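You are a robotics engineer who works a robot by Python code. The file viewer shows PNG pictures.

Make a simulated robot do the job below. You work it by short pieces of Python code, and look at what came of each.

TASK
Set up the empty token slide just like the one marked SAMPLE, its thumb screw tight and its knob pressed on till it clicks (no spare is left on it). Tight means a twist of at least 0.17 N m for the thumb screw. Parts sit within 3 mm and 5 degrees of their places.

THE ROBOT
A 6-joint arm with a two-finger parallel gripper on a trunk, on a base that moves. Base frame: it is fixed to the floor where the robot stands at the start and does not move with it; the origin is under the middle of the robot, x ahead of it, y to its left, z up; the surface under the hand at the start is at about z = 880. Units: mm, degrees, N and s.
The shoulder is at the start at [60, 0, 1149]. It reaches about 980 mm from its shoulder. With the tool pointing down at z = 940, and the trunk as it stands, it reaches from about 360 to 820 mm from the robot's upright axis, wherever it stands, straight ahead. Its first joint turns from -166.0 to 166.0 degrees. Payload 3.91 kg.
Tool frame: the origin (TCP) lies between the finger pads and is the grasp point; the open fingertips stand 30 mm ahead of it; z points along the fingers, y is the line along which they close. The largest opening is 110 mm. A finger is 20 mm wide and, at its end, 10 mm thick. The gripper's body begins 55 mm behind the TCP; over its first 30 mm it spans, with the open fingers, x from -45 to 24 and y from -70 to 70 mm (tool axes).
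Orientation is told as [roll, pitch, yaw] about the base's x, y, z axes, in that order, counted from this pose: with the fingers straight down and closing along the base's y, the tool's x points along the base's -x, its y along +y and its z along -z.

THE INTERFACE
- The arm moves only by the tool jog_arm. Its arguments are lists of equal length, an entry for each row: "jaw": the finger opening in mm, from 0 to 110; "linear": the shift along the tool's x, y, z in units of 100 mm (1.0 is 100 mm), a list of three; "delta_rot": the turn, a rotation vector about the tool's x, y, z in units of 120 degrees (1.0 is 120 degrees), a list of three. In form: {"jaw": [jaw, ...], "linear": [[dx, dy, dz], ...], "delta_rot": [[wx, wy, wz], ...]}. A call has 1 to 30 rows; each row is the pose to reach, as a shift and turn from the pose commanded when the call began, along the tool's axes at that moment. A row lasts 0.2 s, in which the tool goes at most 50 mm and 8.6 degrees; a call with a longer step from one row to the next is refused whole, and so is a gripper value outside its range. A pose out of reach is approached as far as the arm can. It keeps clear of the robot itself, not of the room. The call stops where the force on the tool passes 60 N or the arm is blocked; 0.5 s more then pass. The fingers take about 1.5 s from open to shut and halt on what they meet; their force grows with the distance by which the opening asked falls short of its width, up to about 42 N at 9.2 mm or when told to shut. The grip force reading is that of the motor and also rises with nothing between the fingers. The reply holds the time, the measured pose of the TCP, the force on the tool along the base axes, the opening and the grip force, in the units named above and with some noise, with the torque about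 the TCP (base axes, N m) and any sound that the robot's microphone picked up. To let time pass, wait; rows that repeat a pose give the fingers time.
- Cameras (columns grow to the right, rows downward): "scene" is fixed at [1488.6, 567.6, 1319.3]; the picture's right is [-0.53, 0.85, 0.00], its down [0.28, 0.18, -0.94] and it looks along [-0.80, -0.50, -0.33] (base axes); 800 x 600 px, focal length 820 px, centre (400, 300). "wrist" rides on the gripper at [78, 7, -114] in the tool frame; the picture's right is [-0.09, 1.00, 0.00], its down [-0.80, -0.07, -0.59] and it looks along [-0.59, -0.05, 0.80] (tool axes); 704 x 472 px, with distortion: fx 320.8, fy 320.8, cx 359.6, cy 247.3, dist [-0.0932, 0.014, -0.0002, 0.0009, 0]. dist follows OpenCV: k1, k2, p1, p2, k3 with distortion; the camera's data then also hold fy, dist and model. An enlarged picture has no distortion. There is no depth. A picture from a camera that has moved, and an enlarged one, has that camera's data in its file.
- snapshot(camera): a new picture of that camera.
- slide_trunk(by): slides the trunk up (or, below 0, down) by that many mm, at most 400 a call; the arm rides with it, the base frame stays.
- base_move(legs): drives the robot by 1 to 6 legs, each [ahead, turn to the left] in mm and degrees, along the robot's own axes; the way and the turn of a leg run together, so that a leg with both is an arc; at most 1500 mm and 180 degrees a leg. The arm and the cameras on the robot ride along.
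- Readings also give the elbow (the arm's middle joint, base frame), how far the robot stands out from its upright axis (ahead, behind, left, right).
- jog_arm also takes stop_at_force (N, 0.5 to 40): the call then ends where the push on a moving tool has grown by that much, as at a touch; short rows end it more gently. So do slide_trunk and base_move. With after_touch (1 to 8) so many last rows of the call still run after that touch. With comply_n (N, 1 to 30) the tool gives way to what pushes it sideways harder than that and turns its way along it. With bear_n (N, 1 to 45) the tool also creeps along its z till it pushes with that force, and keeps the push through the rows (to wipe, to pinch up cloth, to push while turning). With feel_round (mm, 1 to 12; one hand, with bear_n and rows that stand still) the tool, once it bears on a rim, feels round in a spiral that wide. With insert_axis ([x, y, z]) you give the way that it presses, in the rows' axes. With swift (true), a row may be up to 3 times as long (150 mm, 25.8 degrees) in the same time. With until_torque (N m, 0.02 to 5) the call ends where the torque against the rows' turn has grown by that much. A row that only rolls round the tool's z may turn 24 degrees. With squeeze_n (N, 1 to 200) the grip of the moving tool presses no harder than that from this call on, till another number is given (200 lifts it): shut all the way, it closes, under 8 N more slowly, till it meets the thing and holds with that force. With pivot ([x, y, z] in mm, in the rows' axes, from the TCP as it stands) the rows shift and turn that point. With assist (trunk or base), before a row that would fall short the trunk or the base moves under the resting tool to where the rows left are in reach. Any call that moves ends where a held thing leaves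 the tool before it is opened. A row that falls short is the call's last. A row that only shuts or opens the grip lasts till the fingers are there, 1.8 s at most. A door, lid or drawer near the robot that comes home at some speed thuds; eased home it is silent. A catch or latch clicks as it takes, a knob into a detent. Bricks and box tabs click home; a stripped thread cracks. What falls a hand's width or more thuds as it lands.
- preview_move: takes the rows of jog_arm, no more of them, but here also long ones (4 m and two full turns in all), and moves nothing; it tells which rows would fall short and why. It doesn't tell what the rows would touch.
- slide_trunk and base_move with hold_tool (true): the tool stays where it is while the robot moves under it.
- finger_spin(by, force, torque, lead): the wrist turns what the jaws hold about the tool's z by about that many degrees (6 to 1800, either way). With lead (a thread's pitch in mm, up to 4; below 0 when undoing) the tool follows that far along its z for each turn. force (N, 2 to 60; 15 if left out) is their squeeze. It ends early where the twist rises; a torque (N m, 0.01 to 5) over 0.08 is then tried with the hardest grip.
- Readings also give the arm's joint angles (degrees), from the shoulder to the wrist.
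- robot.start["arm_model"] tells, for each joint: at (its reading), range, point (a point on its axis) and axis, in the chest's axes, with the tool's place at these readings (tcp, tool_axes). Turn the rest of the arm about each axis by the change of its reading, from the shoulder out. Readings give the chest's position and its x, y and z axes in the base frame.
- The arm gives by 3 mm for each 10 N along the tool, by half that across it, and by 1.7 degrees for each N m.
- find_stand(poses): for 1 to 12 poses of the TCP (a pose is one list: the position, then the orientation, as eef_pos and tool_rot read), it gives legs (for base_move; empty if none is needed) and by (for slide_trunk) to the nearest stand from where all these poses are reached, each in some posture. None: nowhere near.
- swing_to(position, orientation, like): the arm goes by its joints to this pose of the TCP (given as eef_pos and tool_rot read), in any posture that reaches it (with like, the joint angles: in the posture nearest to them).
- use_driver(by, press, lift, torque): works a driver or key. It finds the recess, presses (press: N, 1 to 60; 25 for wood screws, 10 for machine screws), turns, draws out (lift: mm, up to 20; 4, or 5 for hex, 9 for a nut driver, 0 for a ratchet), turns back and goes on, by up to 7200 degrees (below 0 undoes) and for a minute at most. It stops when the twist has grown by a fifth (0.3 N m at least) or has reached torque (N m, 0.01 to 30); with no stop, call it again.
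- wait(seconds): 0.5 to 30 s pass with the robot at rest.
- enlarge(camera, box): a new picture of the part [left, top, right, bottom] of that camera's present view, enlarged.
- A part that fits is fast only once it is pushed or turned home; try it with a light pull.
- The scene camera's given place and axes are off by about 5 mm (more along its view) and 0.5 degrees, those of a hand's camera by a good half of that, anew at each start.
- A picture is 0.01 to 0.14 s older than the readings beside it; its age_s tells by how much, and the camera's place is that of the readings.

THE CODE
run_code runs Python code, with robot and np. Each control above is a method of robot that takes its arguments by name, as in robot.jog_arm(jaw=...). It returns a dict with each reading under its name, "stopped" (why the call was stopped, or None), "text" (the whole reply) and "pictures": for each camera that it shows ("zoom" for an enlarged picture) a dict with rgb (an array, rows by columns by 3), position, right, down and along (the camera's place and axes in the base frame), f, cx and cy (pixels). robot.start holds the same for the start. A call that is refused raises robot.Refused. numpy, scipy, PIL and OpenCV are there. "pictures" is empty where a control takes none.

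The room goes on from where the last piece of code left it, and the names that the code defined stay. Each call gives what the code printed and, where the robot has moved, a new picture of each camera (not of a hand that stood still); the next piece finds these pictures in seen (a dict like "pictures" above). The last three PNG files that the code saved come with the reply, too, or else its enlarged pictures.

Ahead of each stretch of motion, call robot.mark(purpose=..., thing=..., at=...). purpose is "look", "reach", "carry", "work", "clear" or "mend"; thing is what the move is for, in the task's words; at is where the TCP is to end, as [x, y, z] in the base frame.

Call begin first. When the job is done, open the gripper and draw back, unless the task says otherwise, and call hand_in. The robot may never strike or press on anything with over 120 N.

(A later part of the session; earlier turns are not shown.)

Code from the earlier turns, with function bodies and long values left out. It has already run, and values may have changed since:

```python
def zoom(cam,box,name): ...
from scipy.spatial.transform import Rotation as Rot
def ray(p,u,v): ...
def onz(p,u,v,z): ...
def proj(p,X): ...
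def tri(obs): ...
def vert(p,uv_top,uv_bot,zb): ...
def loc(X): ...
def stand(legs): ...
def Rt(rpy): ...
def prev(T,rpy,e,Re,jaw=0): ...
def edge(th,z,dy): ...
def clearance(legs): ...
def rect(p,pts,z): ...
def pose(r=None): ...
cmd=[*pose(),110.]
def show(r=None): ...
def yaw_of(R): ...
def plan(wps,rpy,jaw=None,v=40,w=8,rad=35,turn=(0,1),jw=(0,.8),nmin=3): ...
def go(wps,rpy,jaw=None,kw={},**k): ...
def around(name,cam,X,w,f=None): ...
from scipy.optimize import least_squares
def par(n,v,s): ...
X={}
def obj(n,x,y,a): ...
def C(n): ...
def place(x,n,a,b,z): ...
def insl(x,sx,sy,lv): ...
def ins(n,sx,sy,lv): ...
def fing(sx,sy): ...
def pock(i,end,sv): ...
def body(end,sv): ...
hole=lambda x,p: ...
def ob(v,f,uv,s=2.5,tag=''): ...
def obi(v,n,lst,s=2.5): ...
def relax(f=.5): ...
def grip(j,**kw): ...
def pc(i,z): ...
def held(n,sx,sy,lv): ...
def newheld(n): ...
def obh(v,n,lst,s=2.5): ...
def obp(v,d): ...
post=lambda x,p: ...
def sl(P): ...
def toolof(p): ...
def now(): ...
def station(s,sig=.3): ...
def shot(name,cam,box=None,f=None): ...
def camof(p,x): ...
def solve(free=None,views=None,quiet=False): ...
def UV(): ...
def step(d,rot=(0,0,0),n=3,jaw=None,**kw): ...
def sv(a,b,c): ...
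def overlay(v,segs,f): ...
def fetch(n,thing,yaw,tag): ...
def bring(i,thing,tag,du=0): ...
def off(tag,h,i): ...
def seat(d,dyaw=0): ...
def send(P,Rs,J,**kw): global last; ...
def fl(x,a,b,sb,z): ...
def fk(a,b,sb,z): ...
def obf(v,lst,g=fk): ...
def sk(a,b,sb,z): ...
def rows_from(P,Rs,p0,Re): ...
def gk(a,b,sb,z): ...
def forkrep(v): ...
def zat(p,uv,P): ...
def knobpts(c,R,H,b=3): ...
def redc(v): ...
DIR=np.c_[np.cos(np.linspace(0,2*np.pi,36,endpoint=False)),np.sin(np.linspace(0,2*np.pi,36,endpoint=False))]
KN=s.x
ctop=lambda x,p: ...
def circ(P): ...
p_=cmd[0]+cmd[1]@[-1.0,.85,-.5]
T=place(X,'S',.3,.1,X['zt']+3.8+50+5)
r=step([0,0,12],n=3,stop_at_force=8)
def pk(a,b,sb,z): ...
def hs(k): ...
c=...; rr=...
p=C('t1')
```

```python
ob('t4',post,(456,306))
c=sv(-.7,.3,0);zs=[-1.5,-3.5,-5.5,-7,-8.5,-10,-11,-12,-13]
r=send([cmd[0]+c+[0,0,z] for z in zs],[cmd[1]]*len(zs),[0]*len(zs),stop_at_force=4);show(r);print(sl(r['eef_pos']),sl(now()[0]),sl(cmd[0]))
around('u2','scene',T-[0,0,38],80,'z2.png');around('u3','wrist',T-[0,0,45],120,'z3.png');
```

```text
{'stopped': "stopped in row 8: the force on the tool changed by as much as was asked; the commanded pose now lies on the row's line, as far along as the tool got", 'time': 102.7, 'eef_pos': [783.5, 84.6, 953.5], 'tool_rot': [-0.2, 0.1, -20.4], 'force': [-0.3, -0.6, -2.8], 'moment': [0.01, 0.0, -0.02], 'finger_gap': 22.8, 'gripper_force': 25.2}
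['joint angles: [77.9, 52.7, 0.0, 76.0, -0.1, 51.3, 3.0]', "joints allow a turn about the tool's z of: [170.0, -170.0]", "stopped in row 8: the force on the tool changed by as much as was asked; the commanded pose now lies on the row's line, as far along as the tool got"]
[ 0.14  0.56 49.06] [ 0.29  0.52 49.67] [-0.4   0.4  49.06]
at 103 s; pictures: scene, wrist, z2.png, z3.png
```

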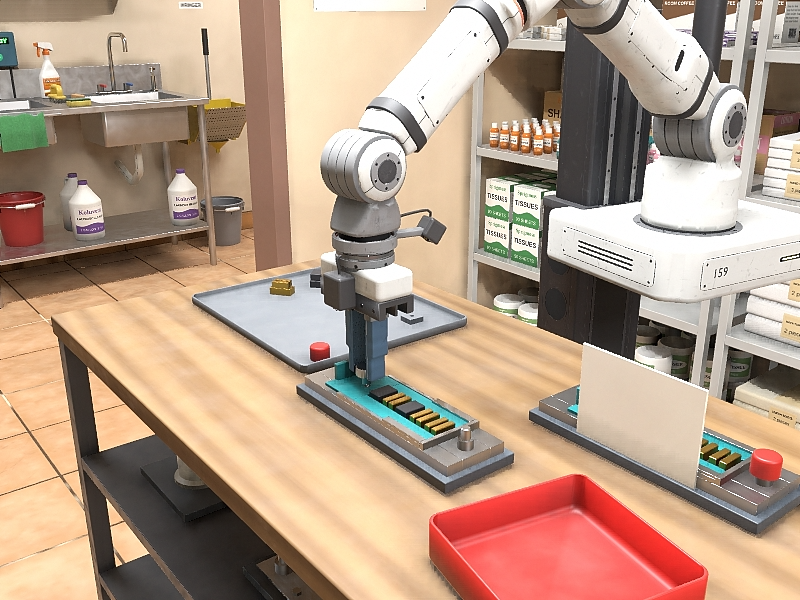

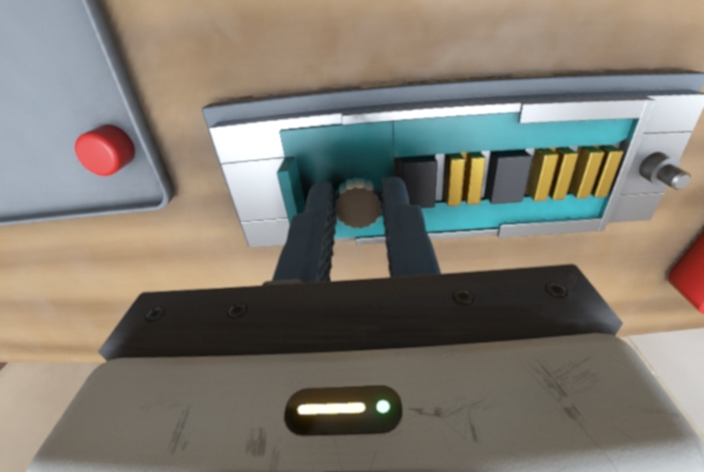

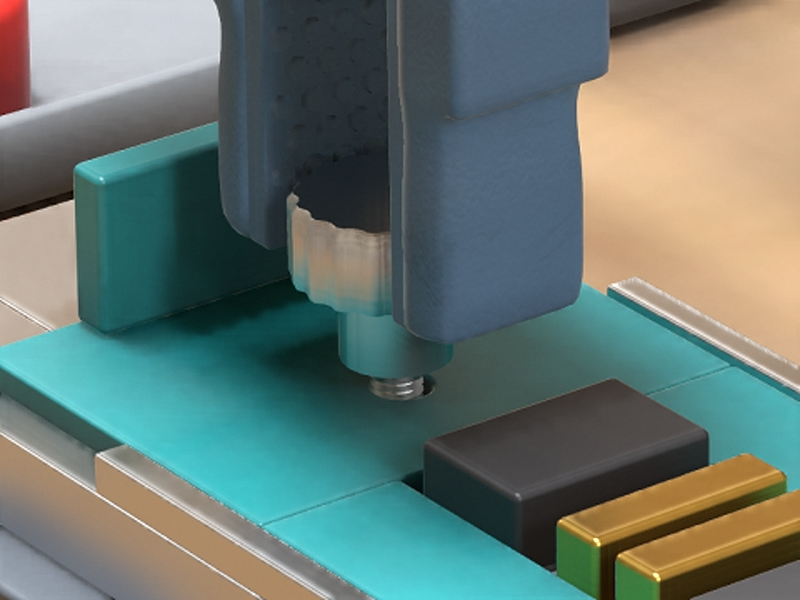

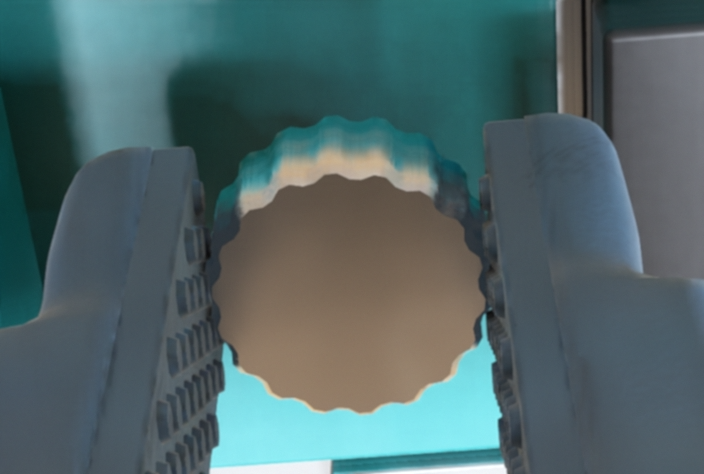

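```python
robot.mark(purpose='work',thing='thumb screw',at=list(cmd[0]-[0,0,4.7]))
r=robot.finger_spin(by=720,force=15,torque=0.25,lead=1.0);last=r;print(r['text']);print(sl(r['eef_pos']),sl(now()[0]))
around('u2','scene',T-[0,0,38],80,'z2.png');around('u3','wrist',T-[0,0,45],120,'z3.png');
```

```text
time: 133.9
eef_pos: [783.3, 83.9, 952.0]
tool_rot: [0.4, -0.5, -20.6]
force: [0.4, 0.4, 0.0]
mean force: [0.13, 0.07, 0.23]
moment: [-0.03, 0.03, -0.02]
finger_gap: 36.1
gripper_force: 0.1
joint angles: [78.1, 52.7, 0.0, 76.5, 0.7, 50.3, 2.5]
elbow: [486.7, 175.0, 1360.0]
trunk travel left (down, up): [-574.0, 36.0]
robot x, y, heading: [127.1, 225.4, 60.4]
stands out: [260.0, 260.0, 263.0, 690.0]
chest position: [130.0, 228.8, 1147.9]
chest axes: [[0.4944, 0.8692, 0.0], [-0.8692, 0.4944, 0.0], [0.0, 0.0, 1.0]]
fingers rolled: 720.0
strokes: 6
[-0.59  0.5  47.56] [-0.13  0.48 47.6 ]
at 134 s; pictures: scene, wrist, z2.png, z3.png
```

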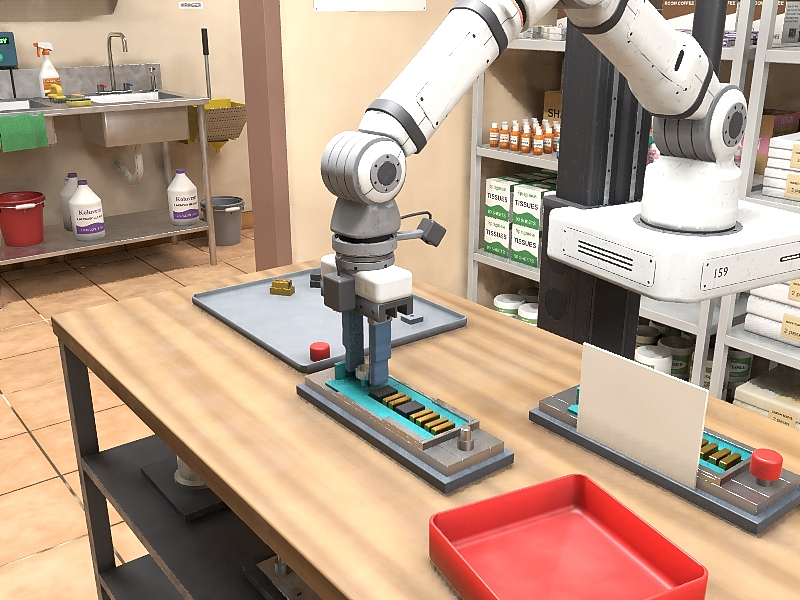

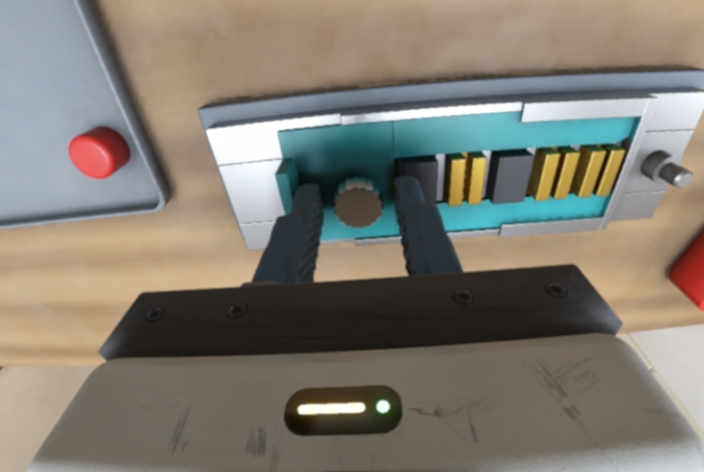

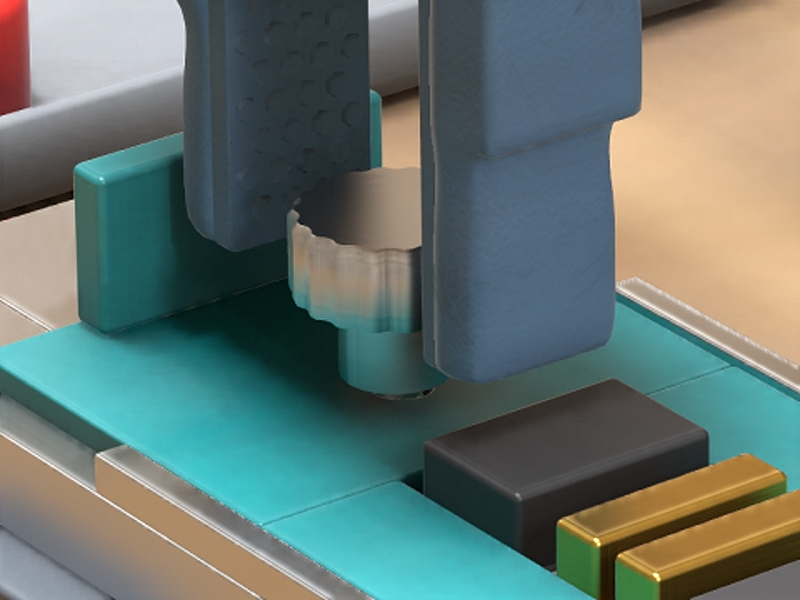

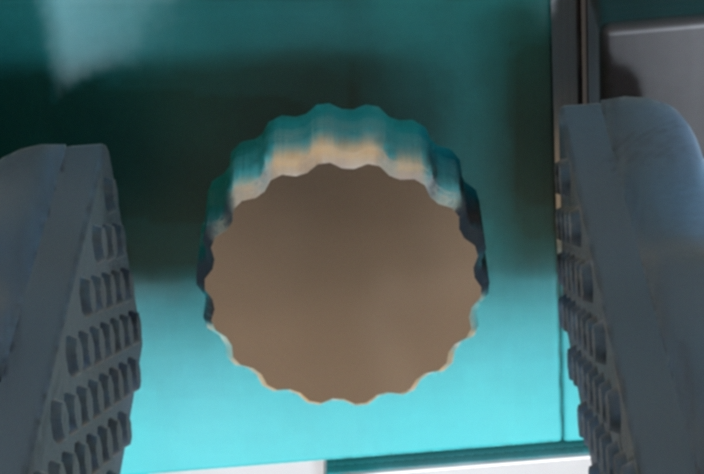

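```python
r=robot.finger_spin(by=1440,force=15,torque=0.25,lead=1.0);last=r;print(r['text']);print(sl(r['eef_pos']),sl(now()[0]))
around('u2','scene',T-[0,0,38],80,'z2.png');around('u3','wrist',T-[0,0,45],120,'z3.png');
```

```text
time: 176.9
eef_pos: [784.0, 83.0, 949.6]
tool_rot: [-0.4, -0.8, 59.2]
force: [0.9, 0.1, -0.6]
mean force: [-0.22, -0.05, 0.02]
moment: [-0.02, 0.0, -0.02]
finger_gap: 36.2
gripper_force: 0.1
joint angles: [78.2, 53.0, 0.0, 76.3, 1.1, 50.3, -77.7]
elbow: [485.4, 175.0, 1361.1]
trunk travel left (down, up): [-574.0, 36.0]
robot x, y, heading: [127.1, 225.4, 60.4]
stands out: [260.0, 260.0, 263.0, 696.0]
chest position: [130.0, 228.8, 1147.9]
chest axes: [[0.4944, 0.8692, 0.0], [-0.8692, 0.4944, 0.0001], [0.0001, 0.0, 1.0]]
fingers rolled: 755.0
strokes: 8
stopped: the twist at the wrist rose to the torque asked for
[-1.18 -0.47 45.16] [-0.62  0.86 45.8 ]
at 177 s; pictures: scene, wrist, z2.png, z3.png
```

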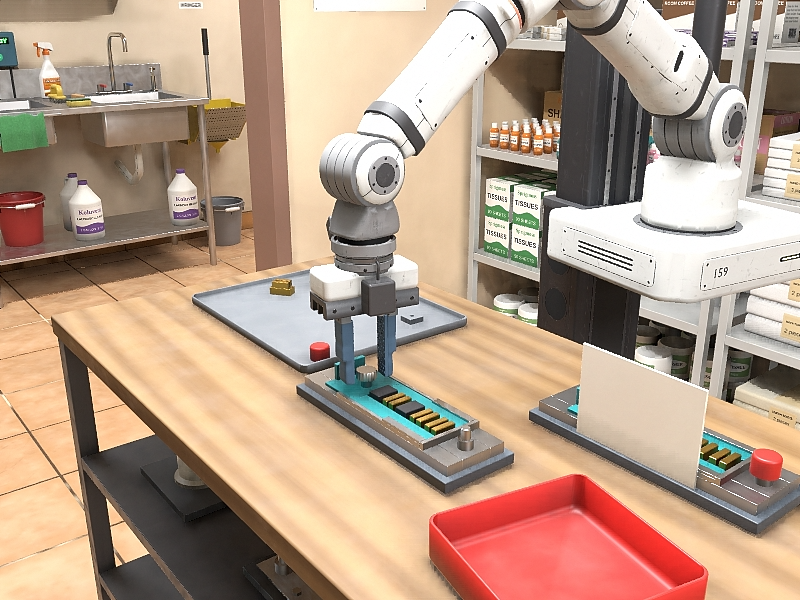

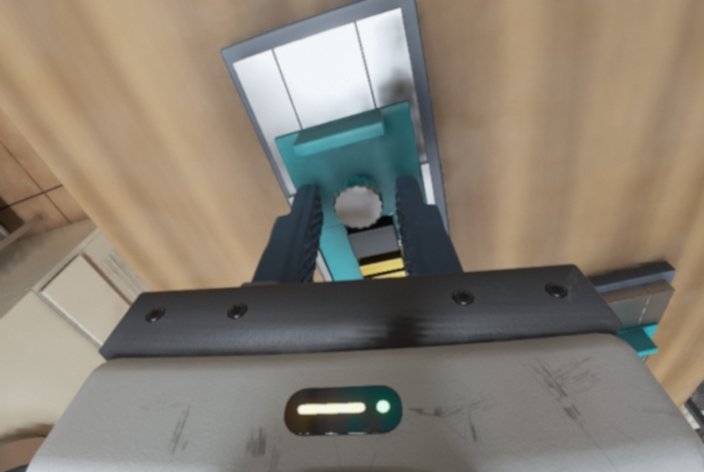

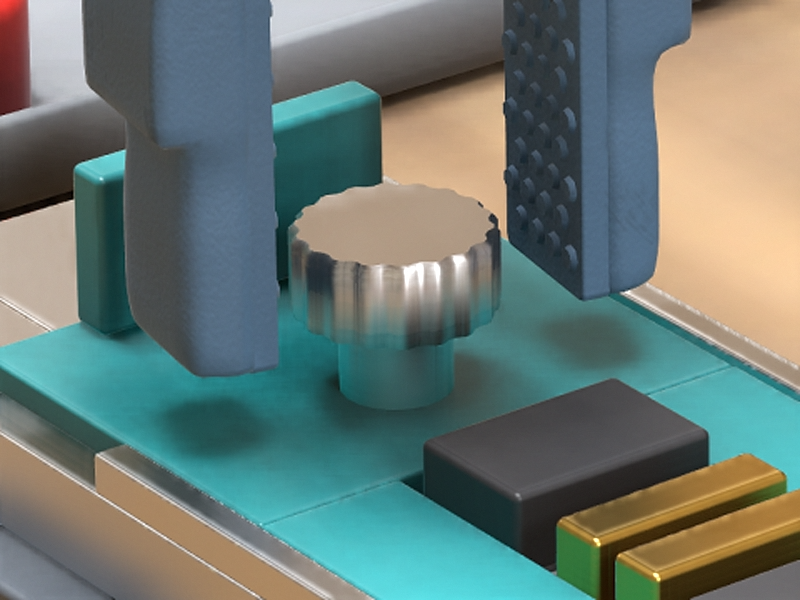

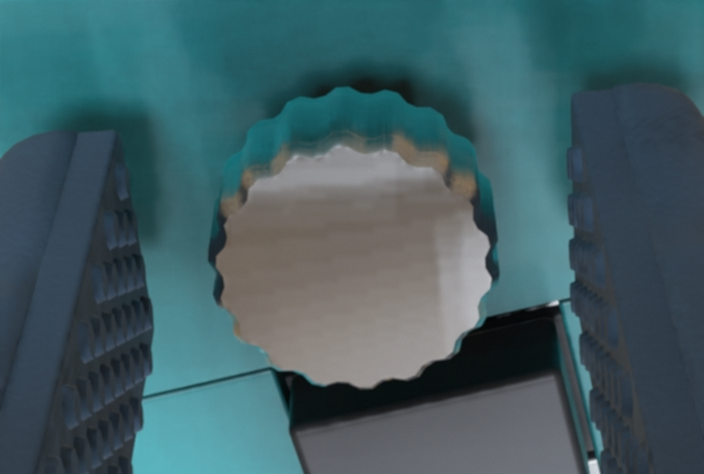

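```python
H0=place(X,'S',0,0,X['zt'])
print('screw top over bed',zat(C('u2'),(394,224),H0)-X['zt'],'expected',3.8+912.76-892.4)
p=C('sC')
# sample: bed corner, knob
B=onz(p,541,438,X['zt']);print('sample post foot',B)
kc=(redc('sC')@DIR.T).max(0)
s=least_squares(lambda z:(proj(p,knobpts(z,*KN[2:]))@DIR.T).max(0)-kc,[B[0],B[1],914],loss='soft_l1');print('sample knob',s.x,s.x[2]-X['zt'],np.abs(s.fun).mean())
s=least_squares(lambda z:(proj(p,knobpts([B[0]+z[1]*p['right'][0],B[1]+z[1]*p['right'][1],z[0]],*KN[2:]))@DIR.T).max(0)-kc,[914,0],loss='soft_l1');print('sample knob fixed xy',s.x[0]-X['zt'],np.abs(s.fun).mean())
K0=np.array([KN[0],KN[1],X['zf']])
print('rim',[sl(onz(C('sE'),*q,893))-sl(K0) for q in [(100,445),(200,508),(450,522),(600,478)]], vert(C('z1'),(335,438),(335,460),880))
print(sl(K0))
solve(free=['pu','pz'],views=['c1','c2','sA','t4'])
```

```text
screw top over bed 24.27350116139951 expected 24.159999999999968
sample post foot [755.82 502.9  904.44]
sample knob [762.85 503.38 917.45] 13.00495721901757 0.461531577538273
sample knob fixed xy 9.24684576684956 1.167525265538561
rim [array([-35.84, -42.78,  10.03]), array([ -3.82, -42.99,  10.03]), array([ 25.41, -14.62,  10.03]), array([25.65, 13.83, 10.03])] 11.309025847837574
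[-147.     30.87  -21.47]
pu=167.50±0.19 pz=22.08±0.20
c1 13 mean [0.09 0.24] rms 1.0 | c2 17 mean [ 0.11 -0.26] rms 1.1 | sA 7 mean [-0.1   0.16] rms 0.9 | t4 1 mean [-0.57 -0.27] rms 0.4 | []
at 177 s; pictures: none, as the robot has not moved
```

```python
shot('v1','scene',[520,330,800,540]);p=C('v1')
for top,bot in [((182,38),(162,290)),((536,174),(500,455))]:
    B=onz(p,*bot,892.5);print(B,sl(B),zat(p,top,B))
print(pose(),now()[0],yaw_of(now()[1]))
```

```text
[733.18 316.84 892.5 ] [200.14 128.88 -11.94] 993.418492135842
[780.87 449.2  892.5 ] [340.82 130.47 -11.94] 993.5692349017486
(array([784. ,  83. , 949.6]), array([[-0.51, -0.86,  0.01],
       [-0.86,  0.51,  0.01],
       [-0.01, -0.01, -1.  ]])) [782.95  84.   950.24] [-0.23 -0.88 59.22]
at 177 s; pictures: 417_zoom.png
```

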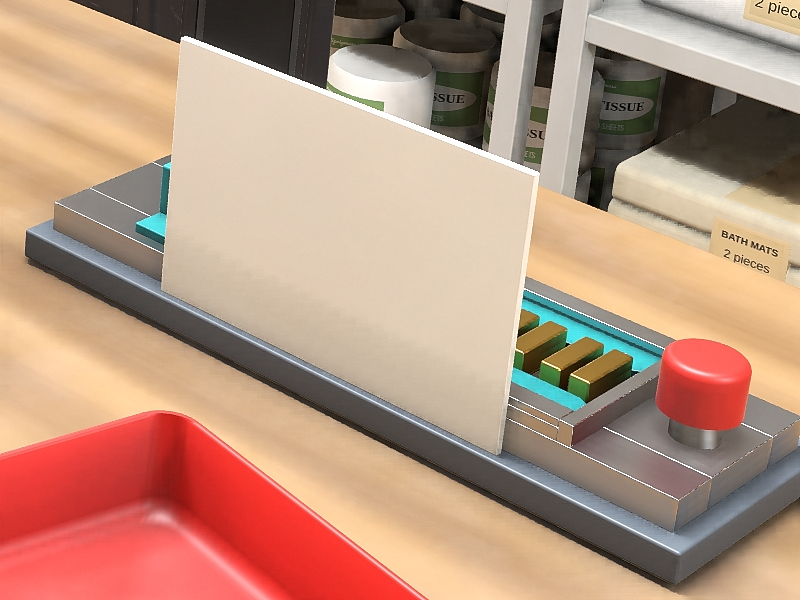

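```python
cmd[0]=np.array([783.6,83.8,949.6]);cmd[1]=Rt([-.2,-.6,59.2]);cmd[2]=36.2
T=[KN[0],KN[1],919.]
robot.mark(purpose='reach',thing='knob',at=T)
go([[*cmd[0][:2],995],[*T[:2],995],T],X['Sa'],jaw=40,jw=(.4,1),turn=(.25,.8),rad=28,v=30)
around('x1','wrist',[T[0],T[1],895],160,'z1.png');around('x2','scene',[T[0],T[1],900],90,'z2.png');station('x',.6)
print(now()[0],yaw_of(now()[1]))
```

```text
{'stopped': None, 'time': 179.6, 'eef_pos': [703.7, -44.1, 918.1], 'tool_rot': [-0.1, -0.3, 69.5], 'force': [0.7, -0.6, -1.0], 'moment': [0.02, 0.01, 0.02], 'finger_gap': 40.3, 'gripper_force': 0.0}
['joint angles: [91.3, 53.5, 0.0, 81.2, 0.5, 45.3, -100.8]', "joints allow a turn about the tool's z of: [270.0, -70.0]"]
[704.28 -43.37 918.08] [-0.12 -0.34 69.54]
at 180 s; pictures: scene, wrist, z1.png, z2.png
```

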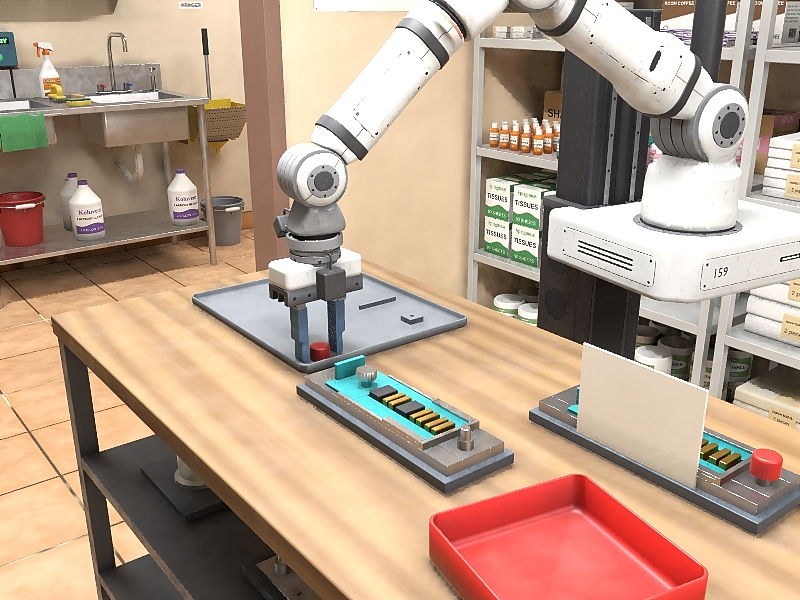

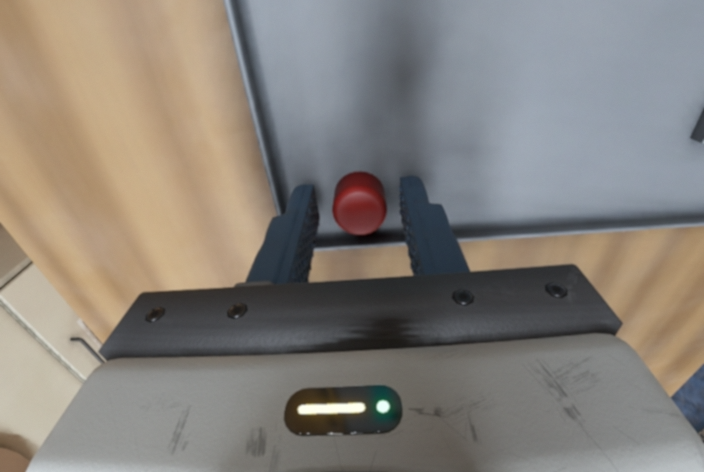

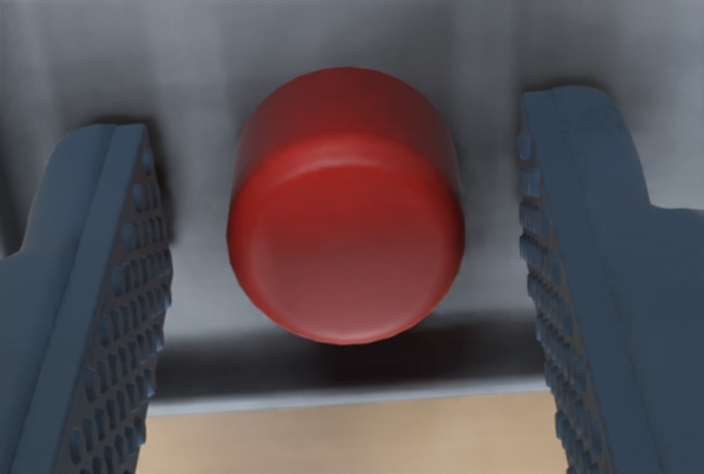

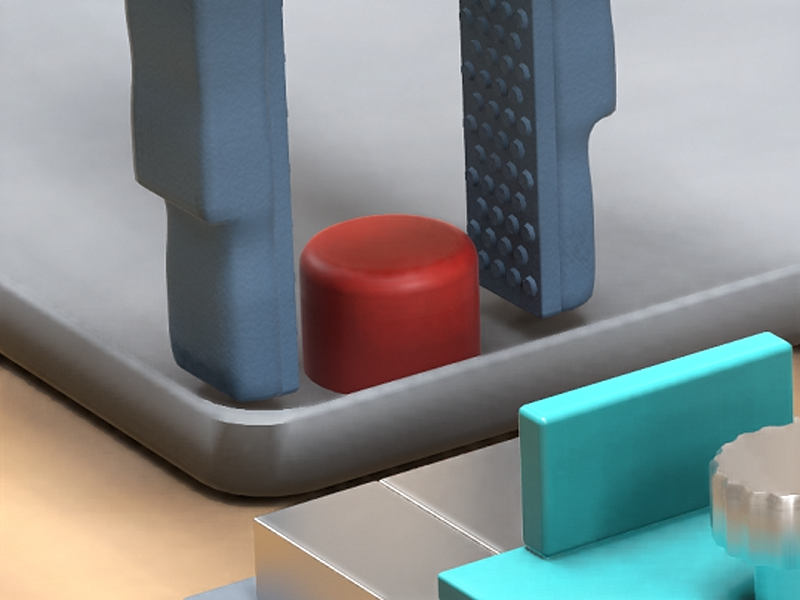

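```python
p=C('x1');kc=(redc('x1')@DIR.T).max(0)
s=least_squares(lambda z:(proj(p,knobpts([*z,X['zf']],*KN[2:]))@DIR.T).max(0)-kc,KN[:2],loss='soft_l1');print(p['R'].T@(np.r_[s.x,X['zf']]-p['tcp']))
cmd[0]=cmd[0]+[.1,-.5,-.4];cmd[1]=Rt([-.05,-.15,69.54])
r=grip(0,squeeze_n=200)
assert 22<r['finger_gap']<28
T=place(X,'S',X['pu'],0,X['zt']+22+4+35.2)
robot.mark(purpose='carry',thing='knob',at=list(T))
go([[*cmd[0][:2],997],[*T[:2],997],T],X['Sa'],rad=28)
around('y1','wrist',T-[0,0,35]+sv(-12,0,0),220,'z1.png');around('y2','scene',T-[0,0,38],90,'z2.png');station('y',.6)
```

```text
[-0.33  0.72 35.11]
{'stopped': None, 'time': 180.4, 'eef_pos': [703.6, -44.1, 918.2], 'tool_rot': [-0.1, -0.3, 69.5], 'force': [-0.3, -0.1, 0.1], 'moment': [0.02, 0.01, -0.01], 'finger_gap': 24.6, 'gripper_force': 41.8}
['mean force: [-0.15, -0.18, -0.04]', 'joint angles: [91.3, 53.5, 0.0, 81.2, 0.5, 45.3, -100.8]', "joints allow a turn about the tool's z of: [270.0, -70.0]"]
{'stopped': None, 'time': 183.5, 'eef_pos': [842.2, 241.6, 966.5], 'tool_rot': [-0.2, -0.4, 69.5], 'force': [-0.7, 0.1, 0.3], 'moment': [-0.01, 0.0, -0.01], 'finger_gap': 24.6, 'gripper_force': 42.2}
['joint angles: [63.8, 55.8, 0.0, 67.3, 0.4, 56.7, -73.1]', "joints allow a turn about the tool's z of: [240.0, -100.0]"]
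at 184 s; pictures: scene, wrist, z1.png, z2.png
```

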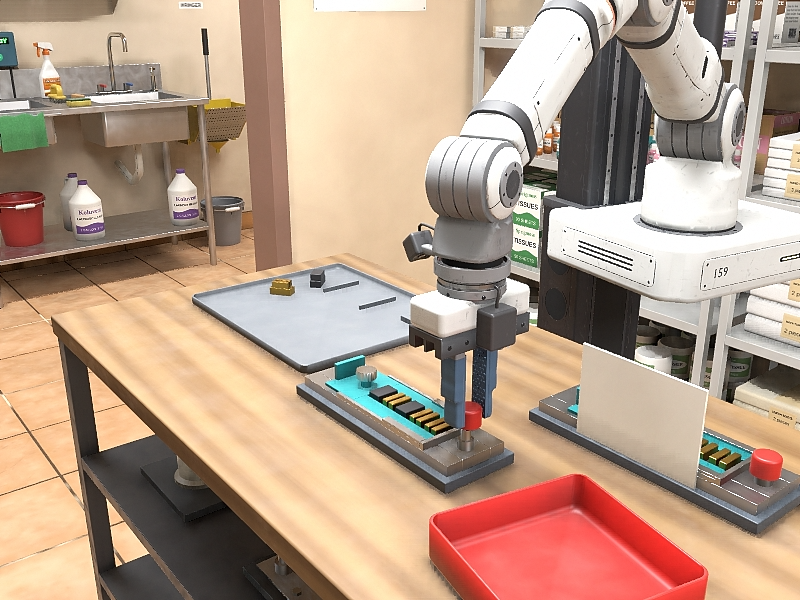

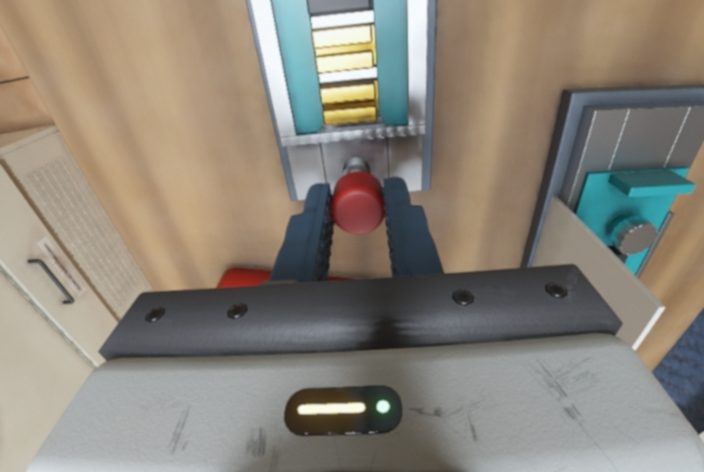

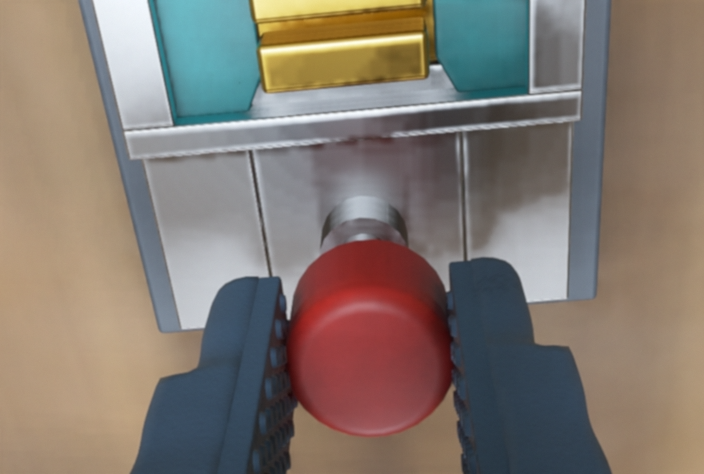

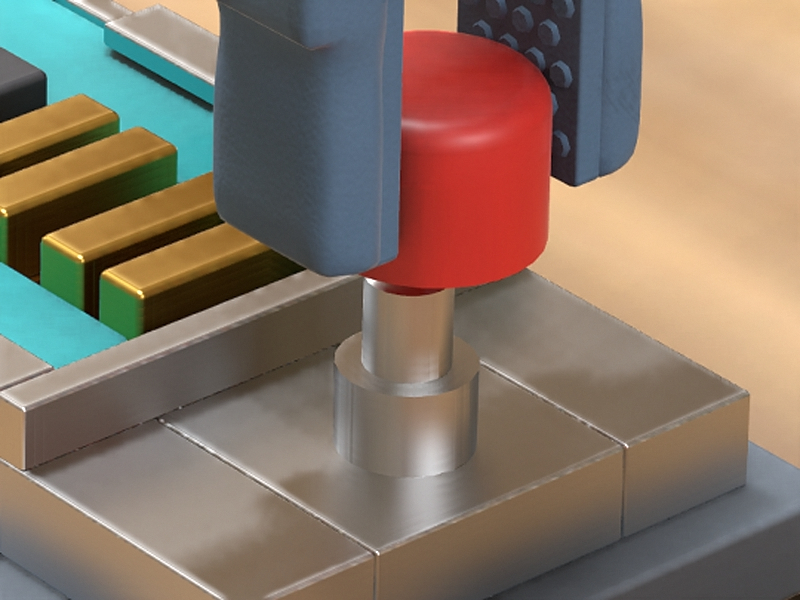

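```python
obf('y1',[('e1','bh',-1,'lz',130,160),('e1','bh',1,'lz',580,121),('e0','bh',-1,'lz',124,131),('e0','bh',1,'lz',582,91)],sk)
ob('y1',body(1,-1),(181,330));ob('y1',body(1,1),(567,299))
ob('y1',fing(1,-1),(280,277));ob('y1',fing(1,1),(450,263));ob('y2',fing(-1,-1),(398,259));ob('y2',fing(-1,1),(576,187))
solve(free=['oy0','oy1','oy2'],views=['y1','y2'])
def knobfit(a,b,mask):
    ka=(redc(a)@DIR.T).max(0);kb=(redc(b)@DIR.T).max(0);pa,pb=C(a),C(b)
    s=least_squares(lambda z:np.r_[(proj(pa,knobpts(z,*KN[2:]))@DIR.T).max(0)-ka,((proj(pb,knobpts(z,*KN[2:]))@DIR.T).max(0)-kb)[mask]],pa['tcp']-[0,0,35],loss='soft_l1')
    print('knob bottom',sl(s.x),'post',X['pu'],'res',np.abs(s.fun).mean(),'in tool',pa['R'].T@(s.x-pa['tcp']));return sl(s.x)
mask=DIR[:,0]>-.1
kb=knobfit('y1','y2',mask);print(sl(C('y1')['tcp']),sl(cmd[0]))
```

```text
oy0=0.65±0.16 oy1=-0.71±0.14 oy2=-1.39±0.20
y1 8 mean [-0.34 -0.39] rms 0.8 | y2 2 mean [ 0.14 -0.69] rms 0.8 | []
knob bottom [169.6    1.08  26.55] post 167.49766905285068 res 2.711596225350505 in tool [-0.7   0.08 35.41]
[168.64   1.08  61.96] [167.5  -0.   61.2]
at 184 s; pictures: none, as the robot has not moved
```

```python
step(sv(-2.0,-1.2,-3.5),n=2)
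around('A1','wrist',T-[0,0,35]+sv(-12,0,0),220,'z1.png');around('A2','scene',T-[0,0,38],90,'z2.png');station('A',.7)
```

```text
{'stopped': None, 'time': 184.2, 'eef_pos': [841.9, 239.5, 963.7], 'tool_rot': [-0.1, -0.3, 69.4], 'force': [0.5, 0.4, -0.5], 'moment': [0.01, 0.02, -0.01], 'finger_gap': 24.6, 'gripper_force': 42.1}
['joint angles: [64.0, 56.1, 0.0, 67.3, 0.4, 56.4, -73.3]', "joints allow a turn about the tool's z of: [240.0, -100.0]"]
at 184 s; pictures: scene, wrist, z1.png, z2.png
```

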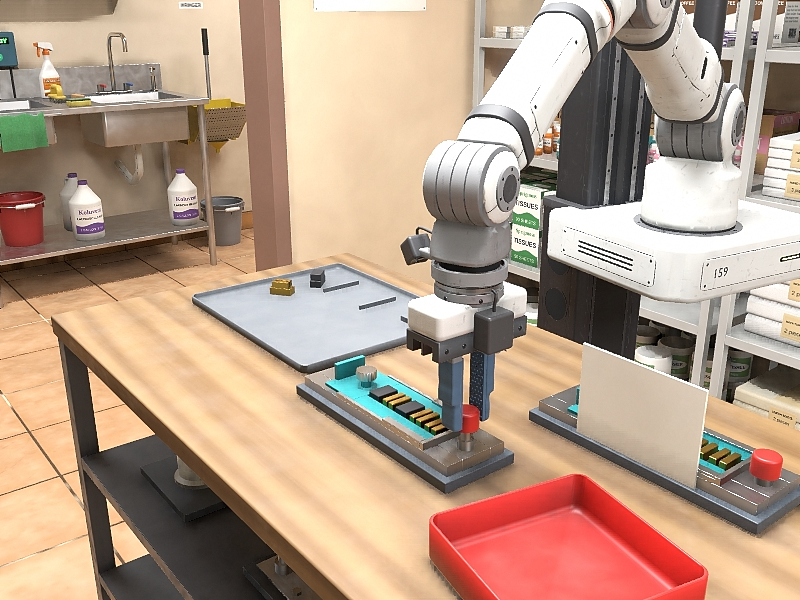

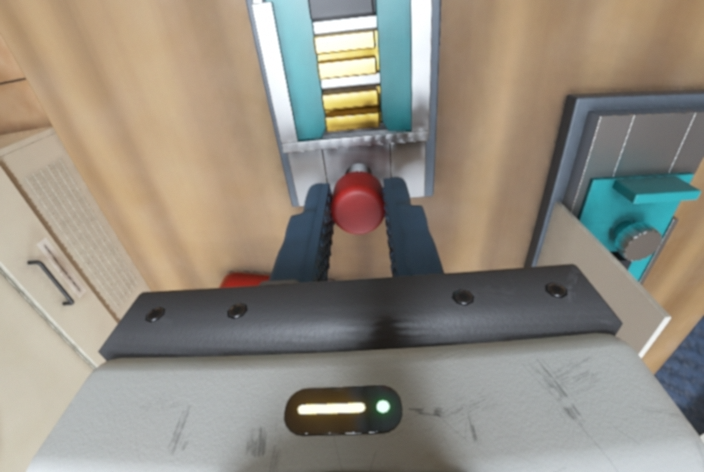

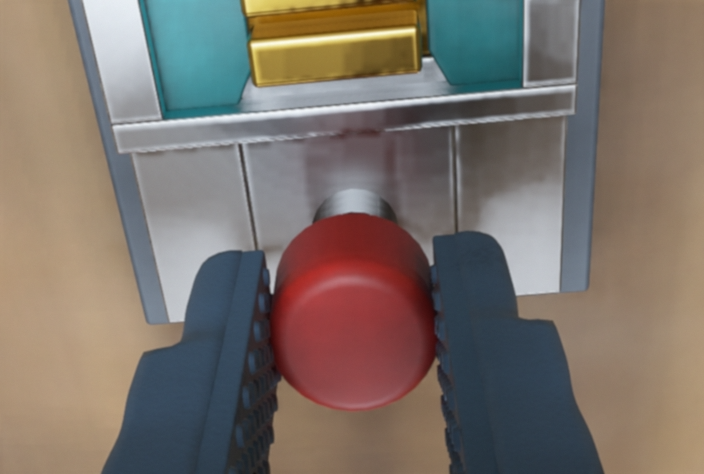

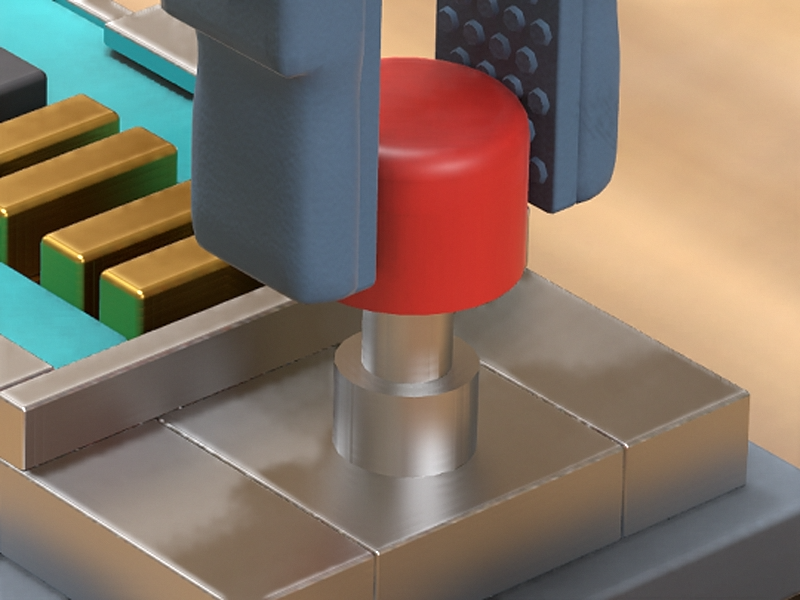

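```python
robot.mark(purpose='work',thing='knob',at=list(place(X,'S',X['pu'],0,X['zt']+9.5+35.3)))
r=step([0,0,-24],n=12,stop_at_force=32);print(r['text']);print(sl(r['eef_pos']),sl(now()[0]),sl(cmd[0]))
around('B1','wrist',T-[0,0,45]+sv(-12,0,0),220,'z1.png');around('B2','scene',T-[0,0,38],90,'z2.png');station('B',.7)
```

```text
{'stopped': None, 'time': 186.8, 'eef_pos': [842.0, 240.4, 950.9], 'tool_rot': [-0.1, -0.4, 69.6], 'force': [-3.6, 2.0, 21.5], 'moment': [0.04, 0.17, -0.02], 'finger_gap': 24.6, 'gripper_force': 42.1}
['joint angles: [63.9, 57.5, 0.0, 66.9, 0.5, 55.4, -73.3]', "joints allow a turn about the tool's z of: [240.0, -100.0]", 'heard: snap']
time: 186.8
eef_pos: [842.0, 240.4, 950.9]
tool_rot: [-0.1, -0.4, 69.6]
force: [-3.6, 2.0, 21.5]
moment: [0.04, 0.17, -0.02]
finger_gap: 24.6
gripper_force: 42.1
joint angles: [63.9, 57.5, 0.0, 66.9, 0.5, 55.4, -73.3]
elbow: [519.1, 258.5, 1331.6]
joints allow a turn about the tool's z of: [240.0, -100.0]
trunk travel left (down, up): [-574.0, 36.0]
robot x, y, heading: [127.1, 225.4, 60.4]
stands out: [413.0, 260.0, 263.0, 672.0]
chest position: [128.9, 228.4, 1148.6]
chest axes: [[0.4944, 0.8692, 0.0008], [-0.8692, 0.4944, -0.0018], [-0.002, 0.0002, 1.0]]
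heard: snap
[166.56   0.21  46.46] [166.81   0.75  45.12] [165.5  -1.2  33.7]
at 187 s; pictures: scene, wrist, z1.png, z2.png
```

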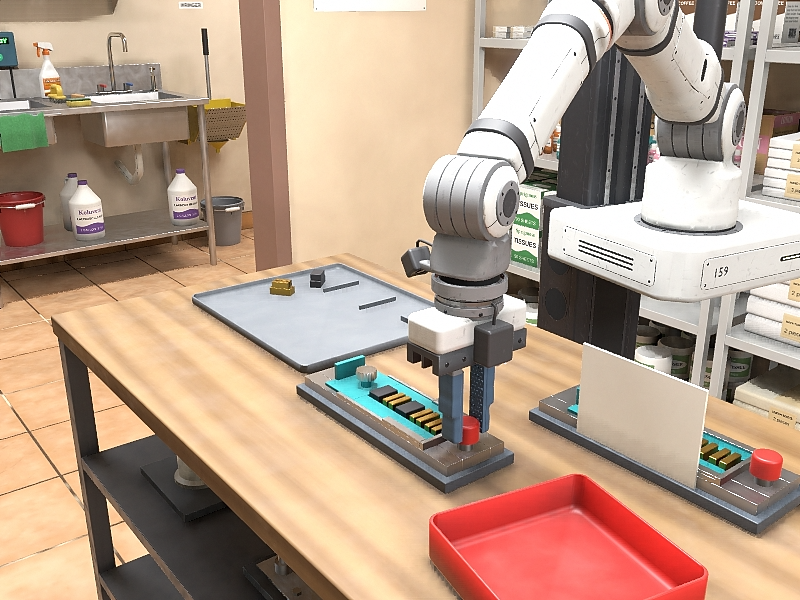

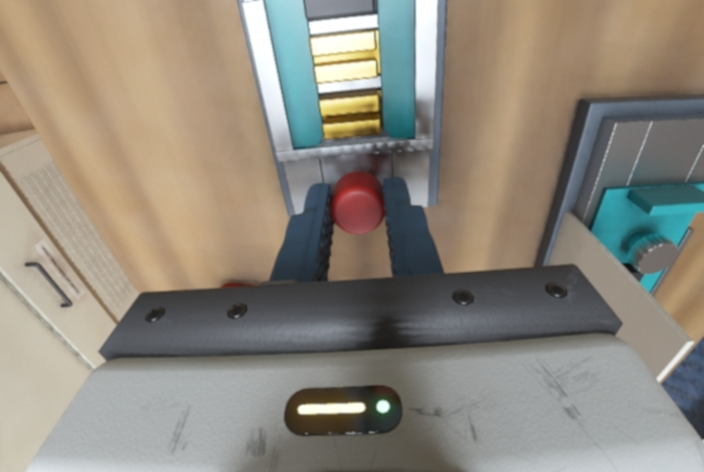

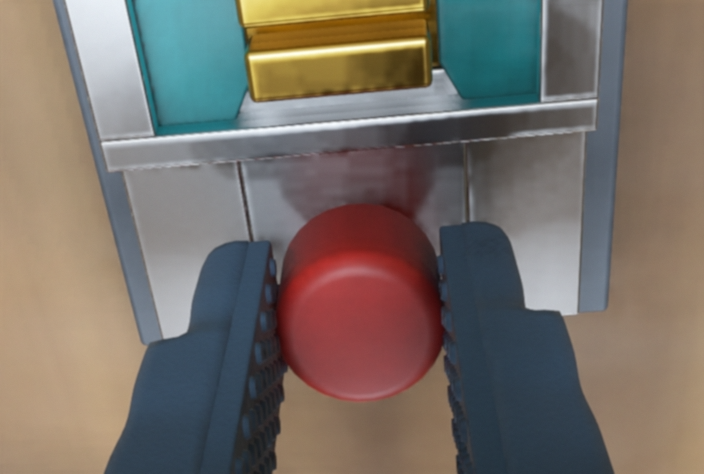

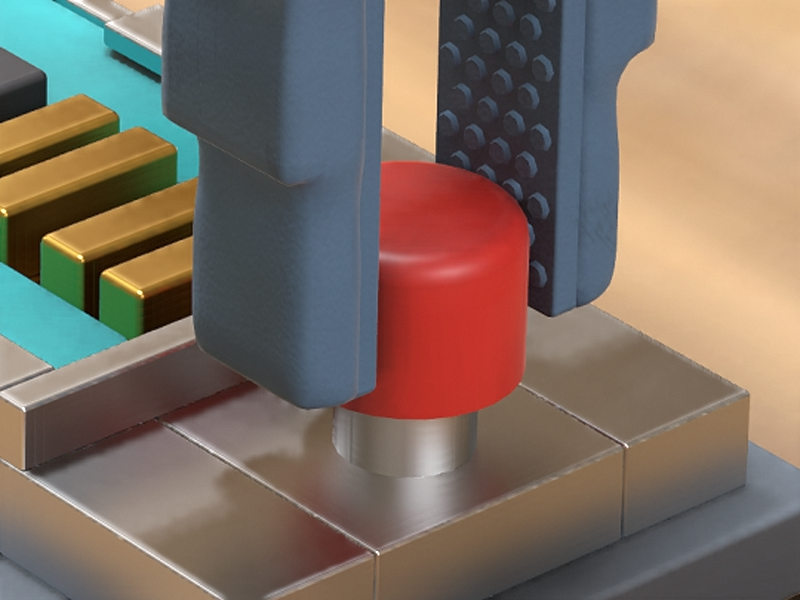

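```python
zs=[4,8,11,13,14.5,14.5,14.5]
r=send([cmd[0]+[0,0,z] for z in zs],[cmd[1]]*len(zs),[0]*len(zs));show(r);print(sl(r['eef_pos']),sl(cmd[0]))
around('C2','scene',T-[0,0,38],90,'z2.png');
```

```text
{'stopped': None, 'time': 188.3, 'eef_pos': [842.1, 240.4, 950.9], 'tool_rot': [0.0, -0.3, 69.5], 'force': [-1.6, 2.5, -6.4], 'moment': [0.02, -0.13, -0.05], 'finger_gap': 24.6, 'gripper_force': 42.0}
['mean force: [-2.06, 1.96, -5.38]', 'joint angles: [64.0, 57.1, 0.0, 67.5, 0.4, 55.2, -73.3]', "joints allow a turn about the tool's z of: [240.0, -100.0]"]
[166.6    0.12  46.46] [165.5  -1.2  48.2]
at 188 s; pictures: scene, wrist, z2.png
```

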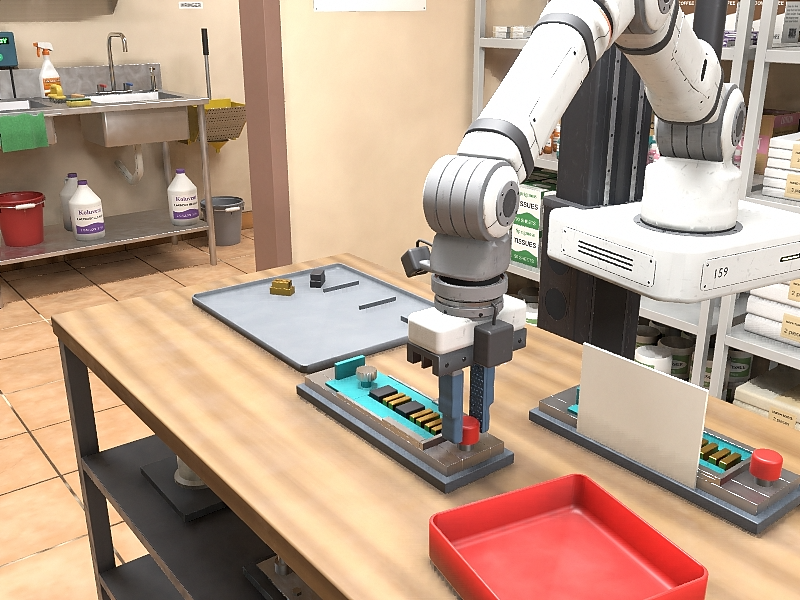

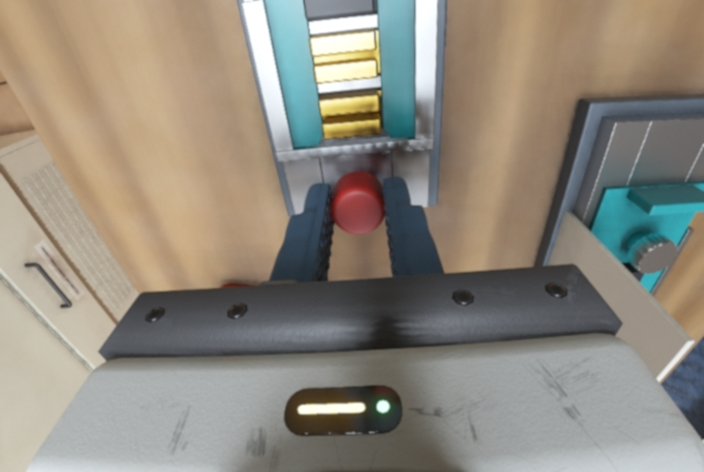

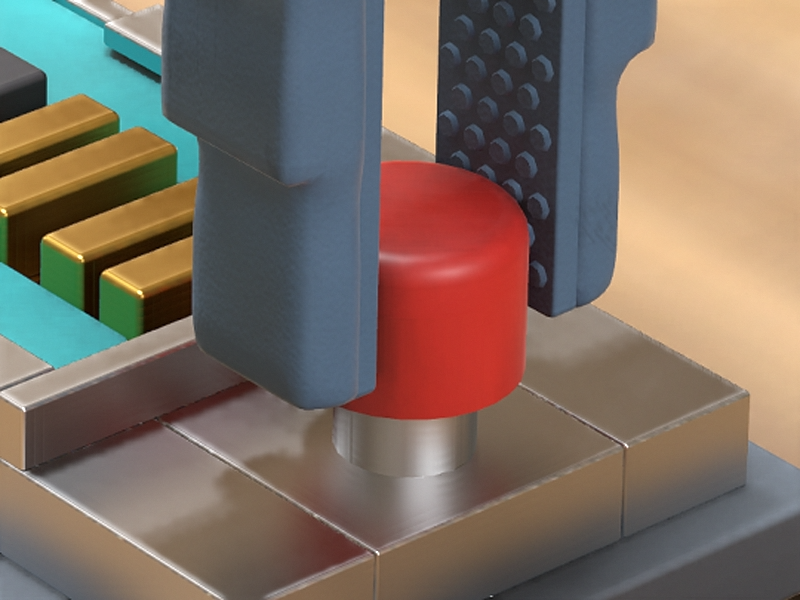

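```python
E=place(X,'S',235,175,1140)
robot.mark(purpose='clear',thing='knob',at=list(E))
grip(50)
go([[*cmd[0][:2],1090],E],X['Sa'],jaw=80,jw=(.3,1),rad=60)
shot('D1','wrist',[230,40,500,290],'z1.png');shot('D2','scene',[285,335,525,500],'z2.png');shot('D3','wrist',[40,0,310,200],'z3.png');
```

```text
{'stopped': None, 'time': 189.5, 'eef_pos': [842.2, 240.5, 950.7], 'tool_rot': [-0.1, -0.3, 69.5], 'force': [0.0, -0.1, -0.3], 'moment': [0.01, -0.02, 0.0], 'finger_gap': 49.8, 'gripper_force': 0.1}
['mean force: [-0.2, 0.05, 0.32]', 'joint angles: [63.9, 57.1, 0.0, 67.5, 0.4, 55.1, -73.2]', "joints allow a turn about the tool's z of: [240.0, -100.0]"]
{'stopped': None, 'time': 192.1, 'eef_pos': [699.7, 365.8, 1140.2], 'tool_rot': [-0.2, -0.2, 69.6], 'force': [0.1, -0.8, 0.6], 'moment': [-0.01, 0.02, 0.02], 'finger_gap': 79.7, 'gripper_force': 0.1}
['joint angles: [51.5, 25.3, 0.0, 94.2, 0.1, 60.2, -60.8]', "joints allow a turn about the tool's z of: [230.0, -110.0]"]
at 192 s; pictures: scene, wrist, z1.png, z2.png, z3.png
```

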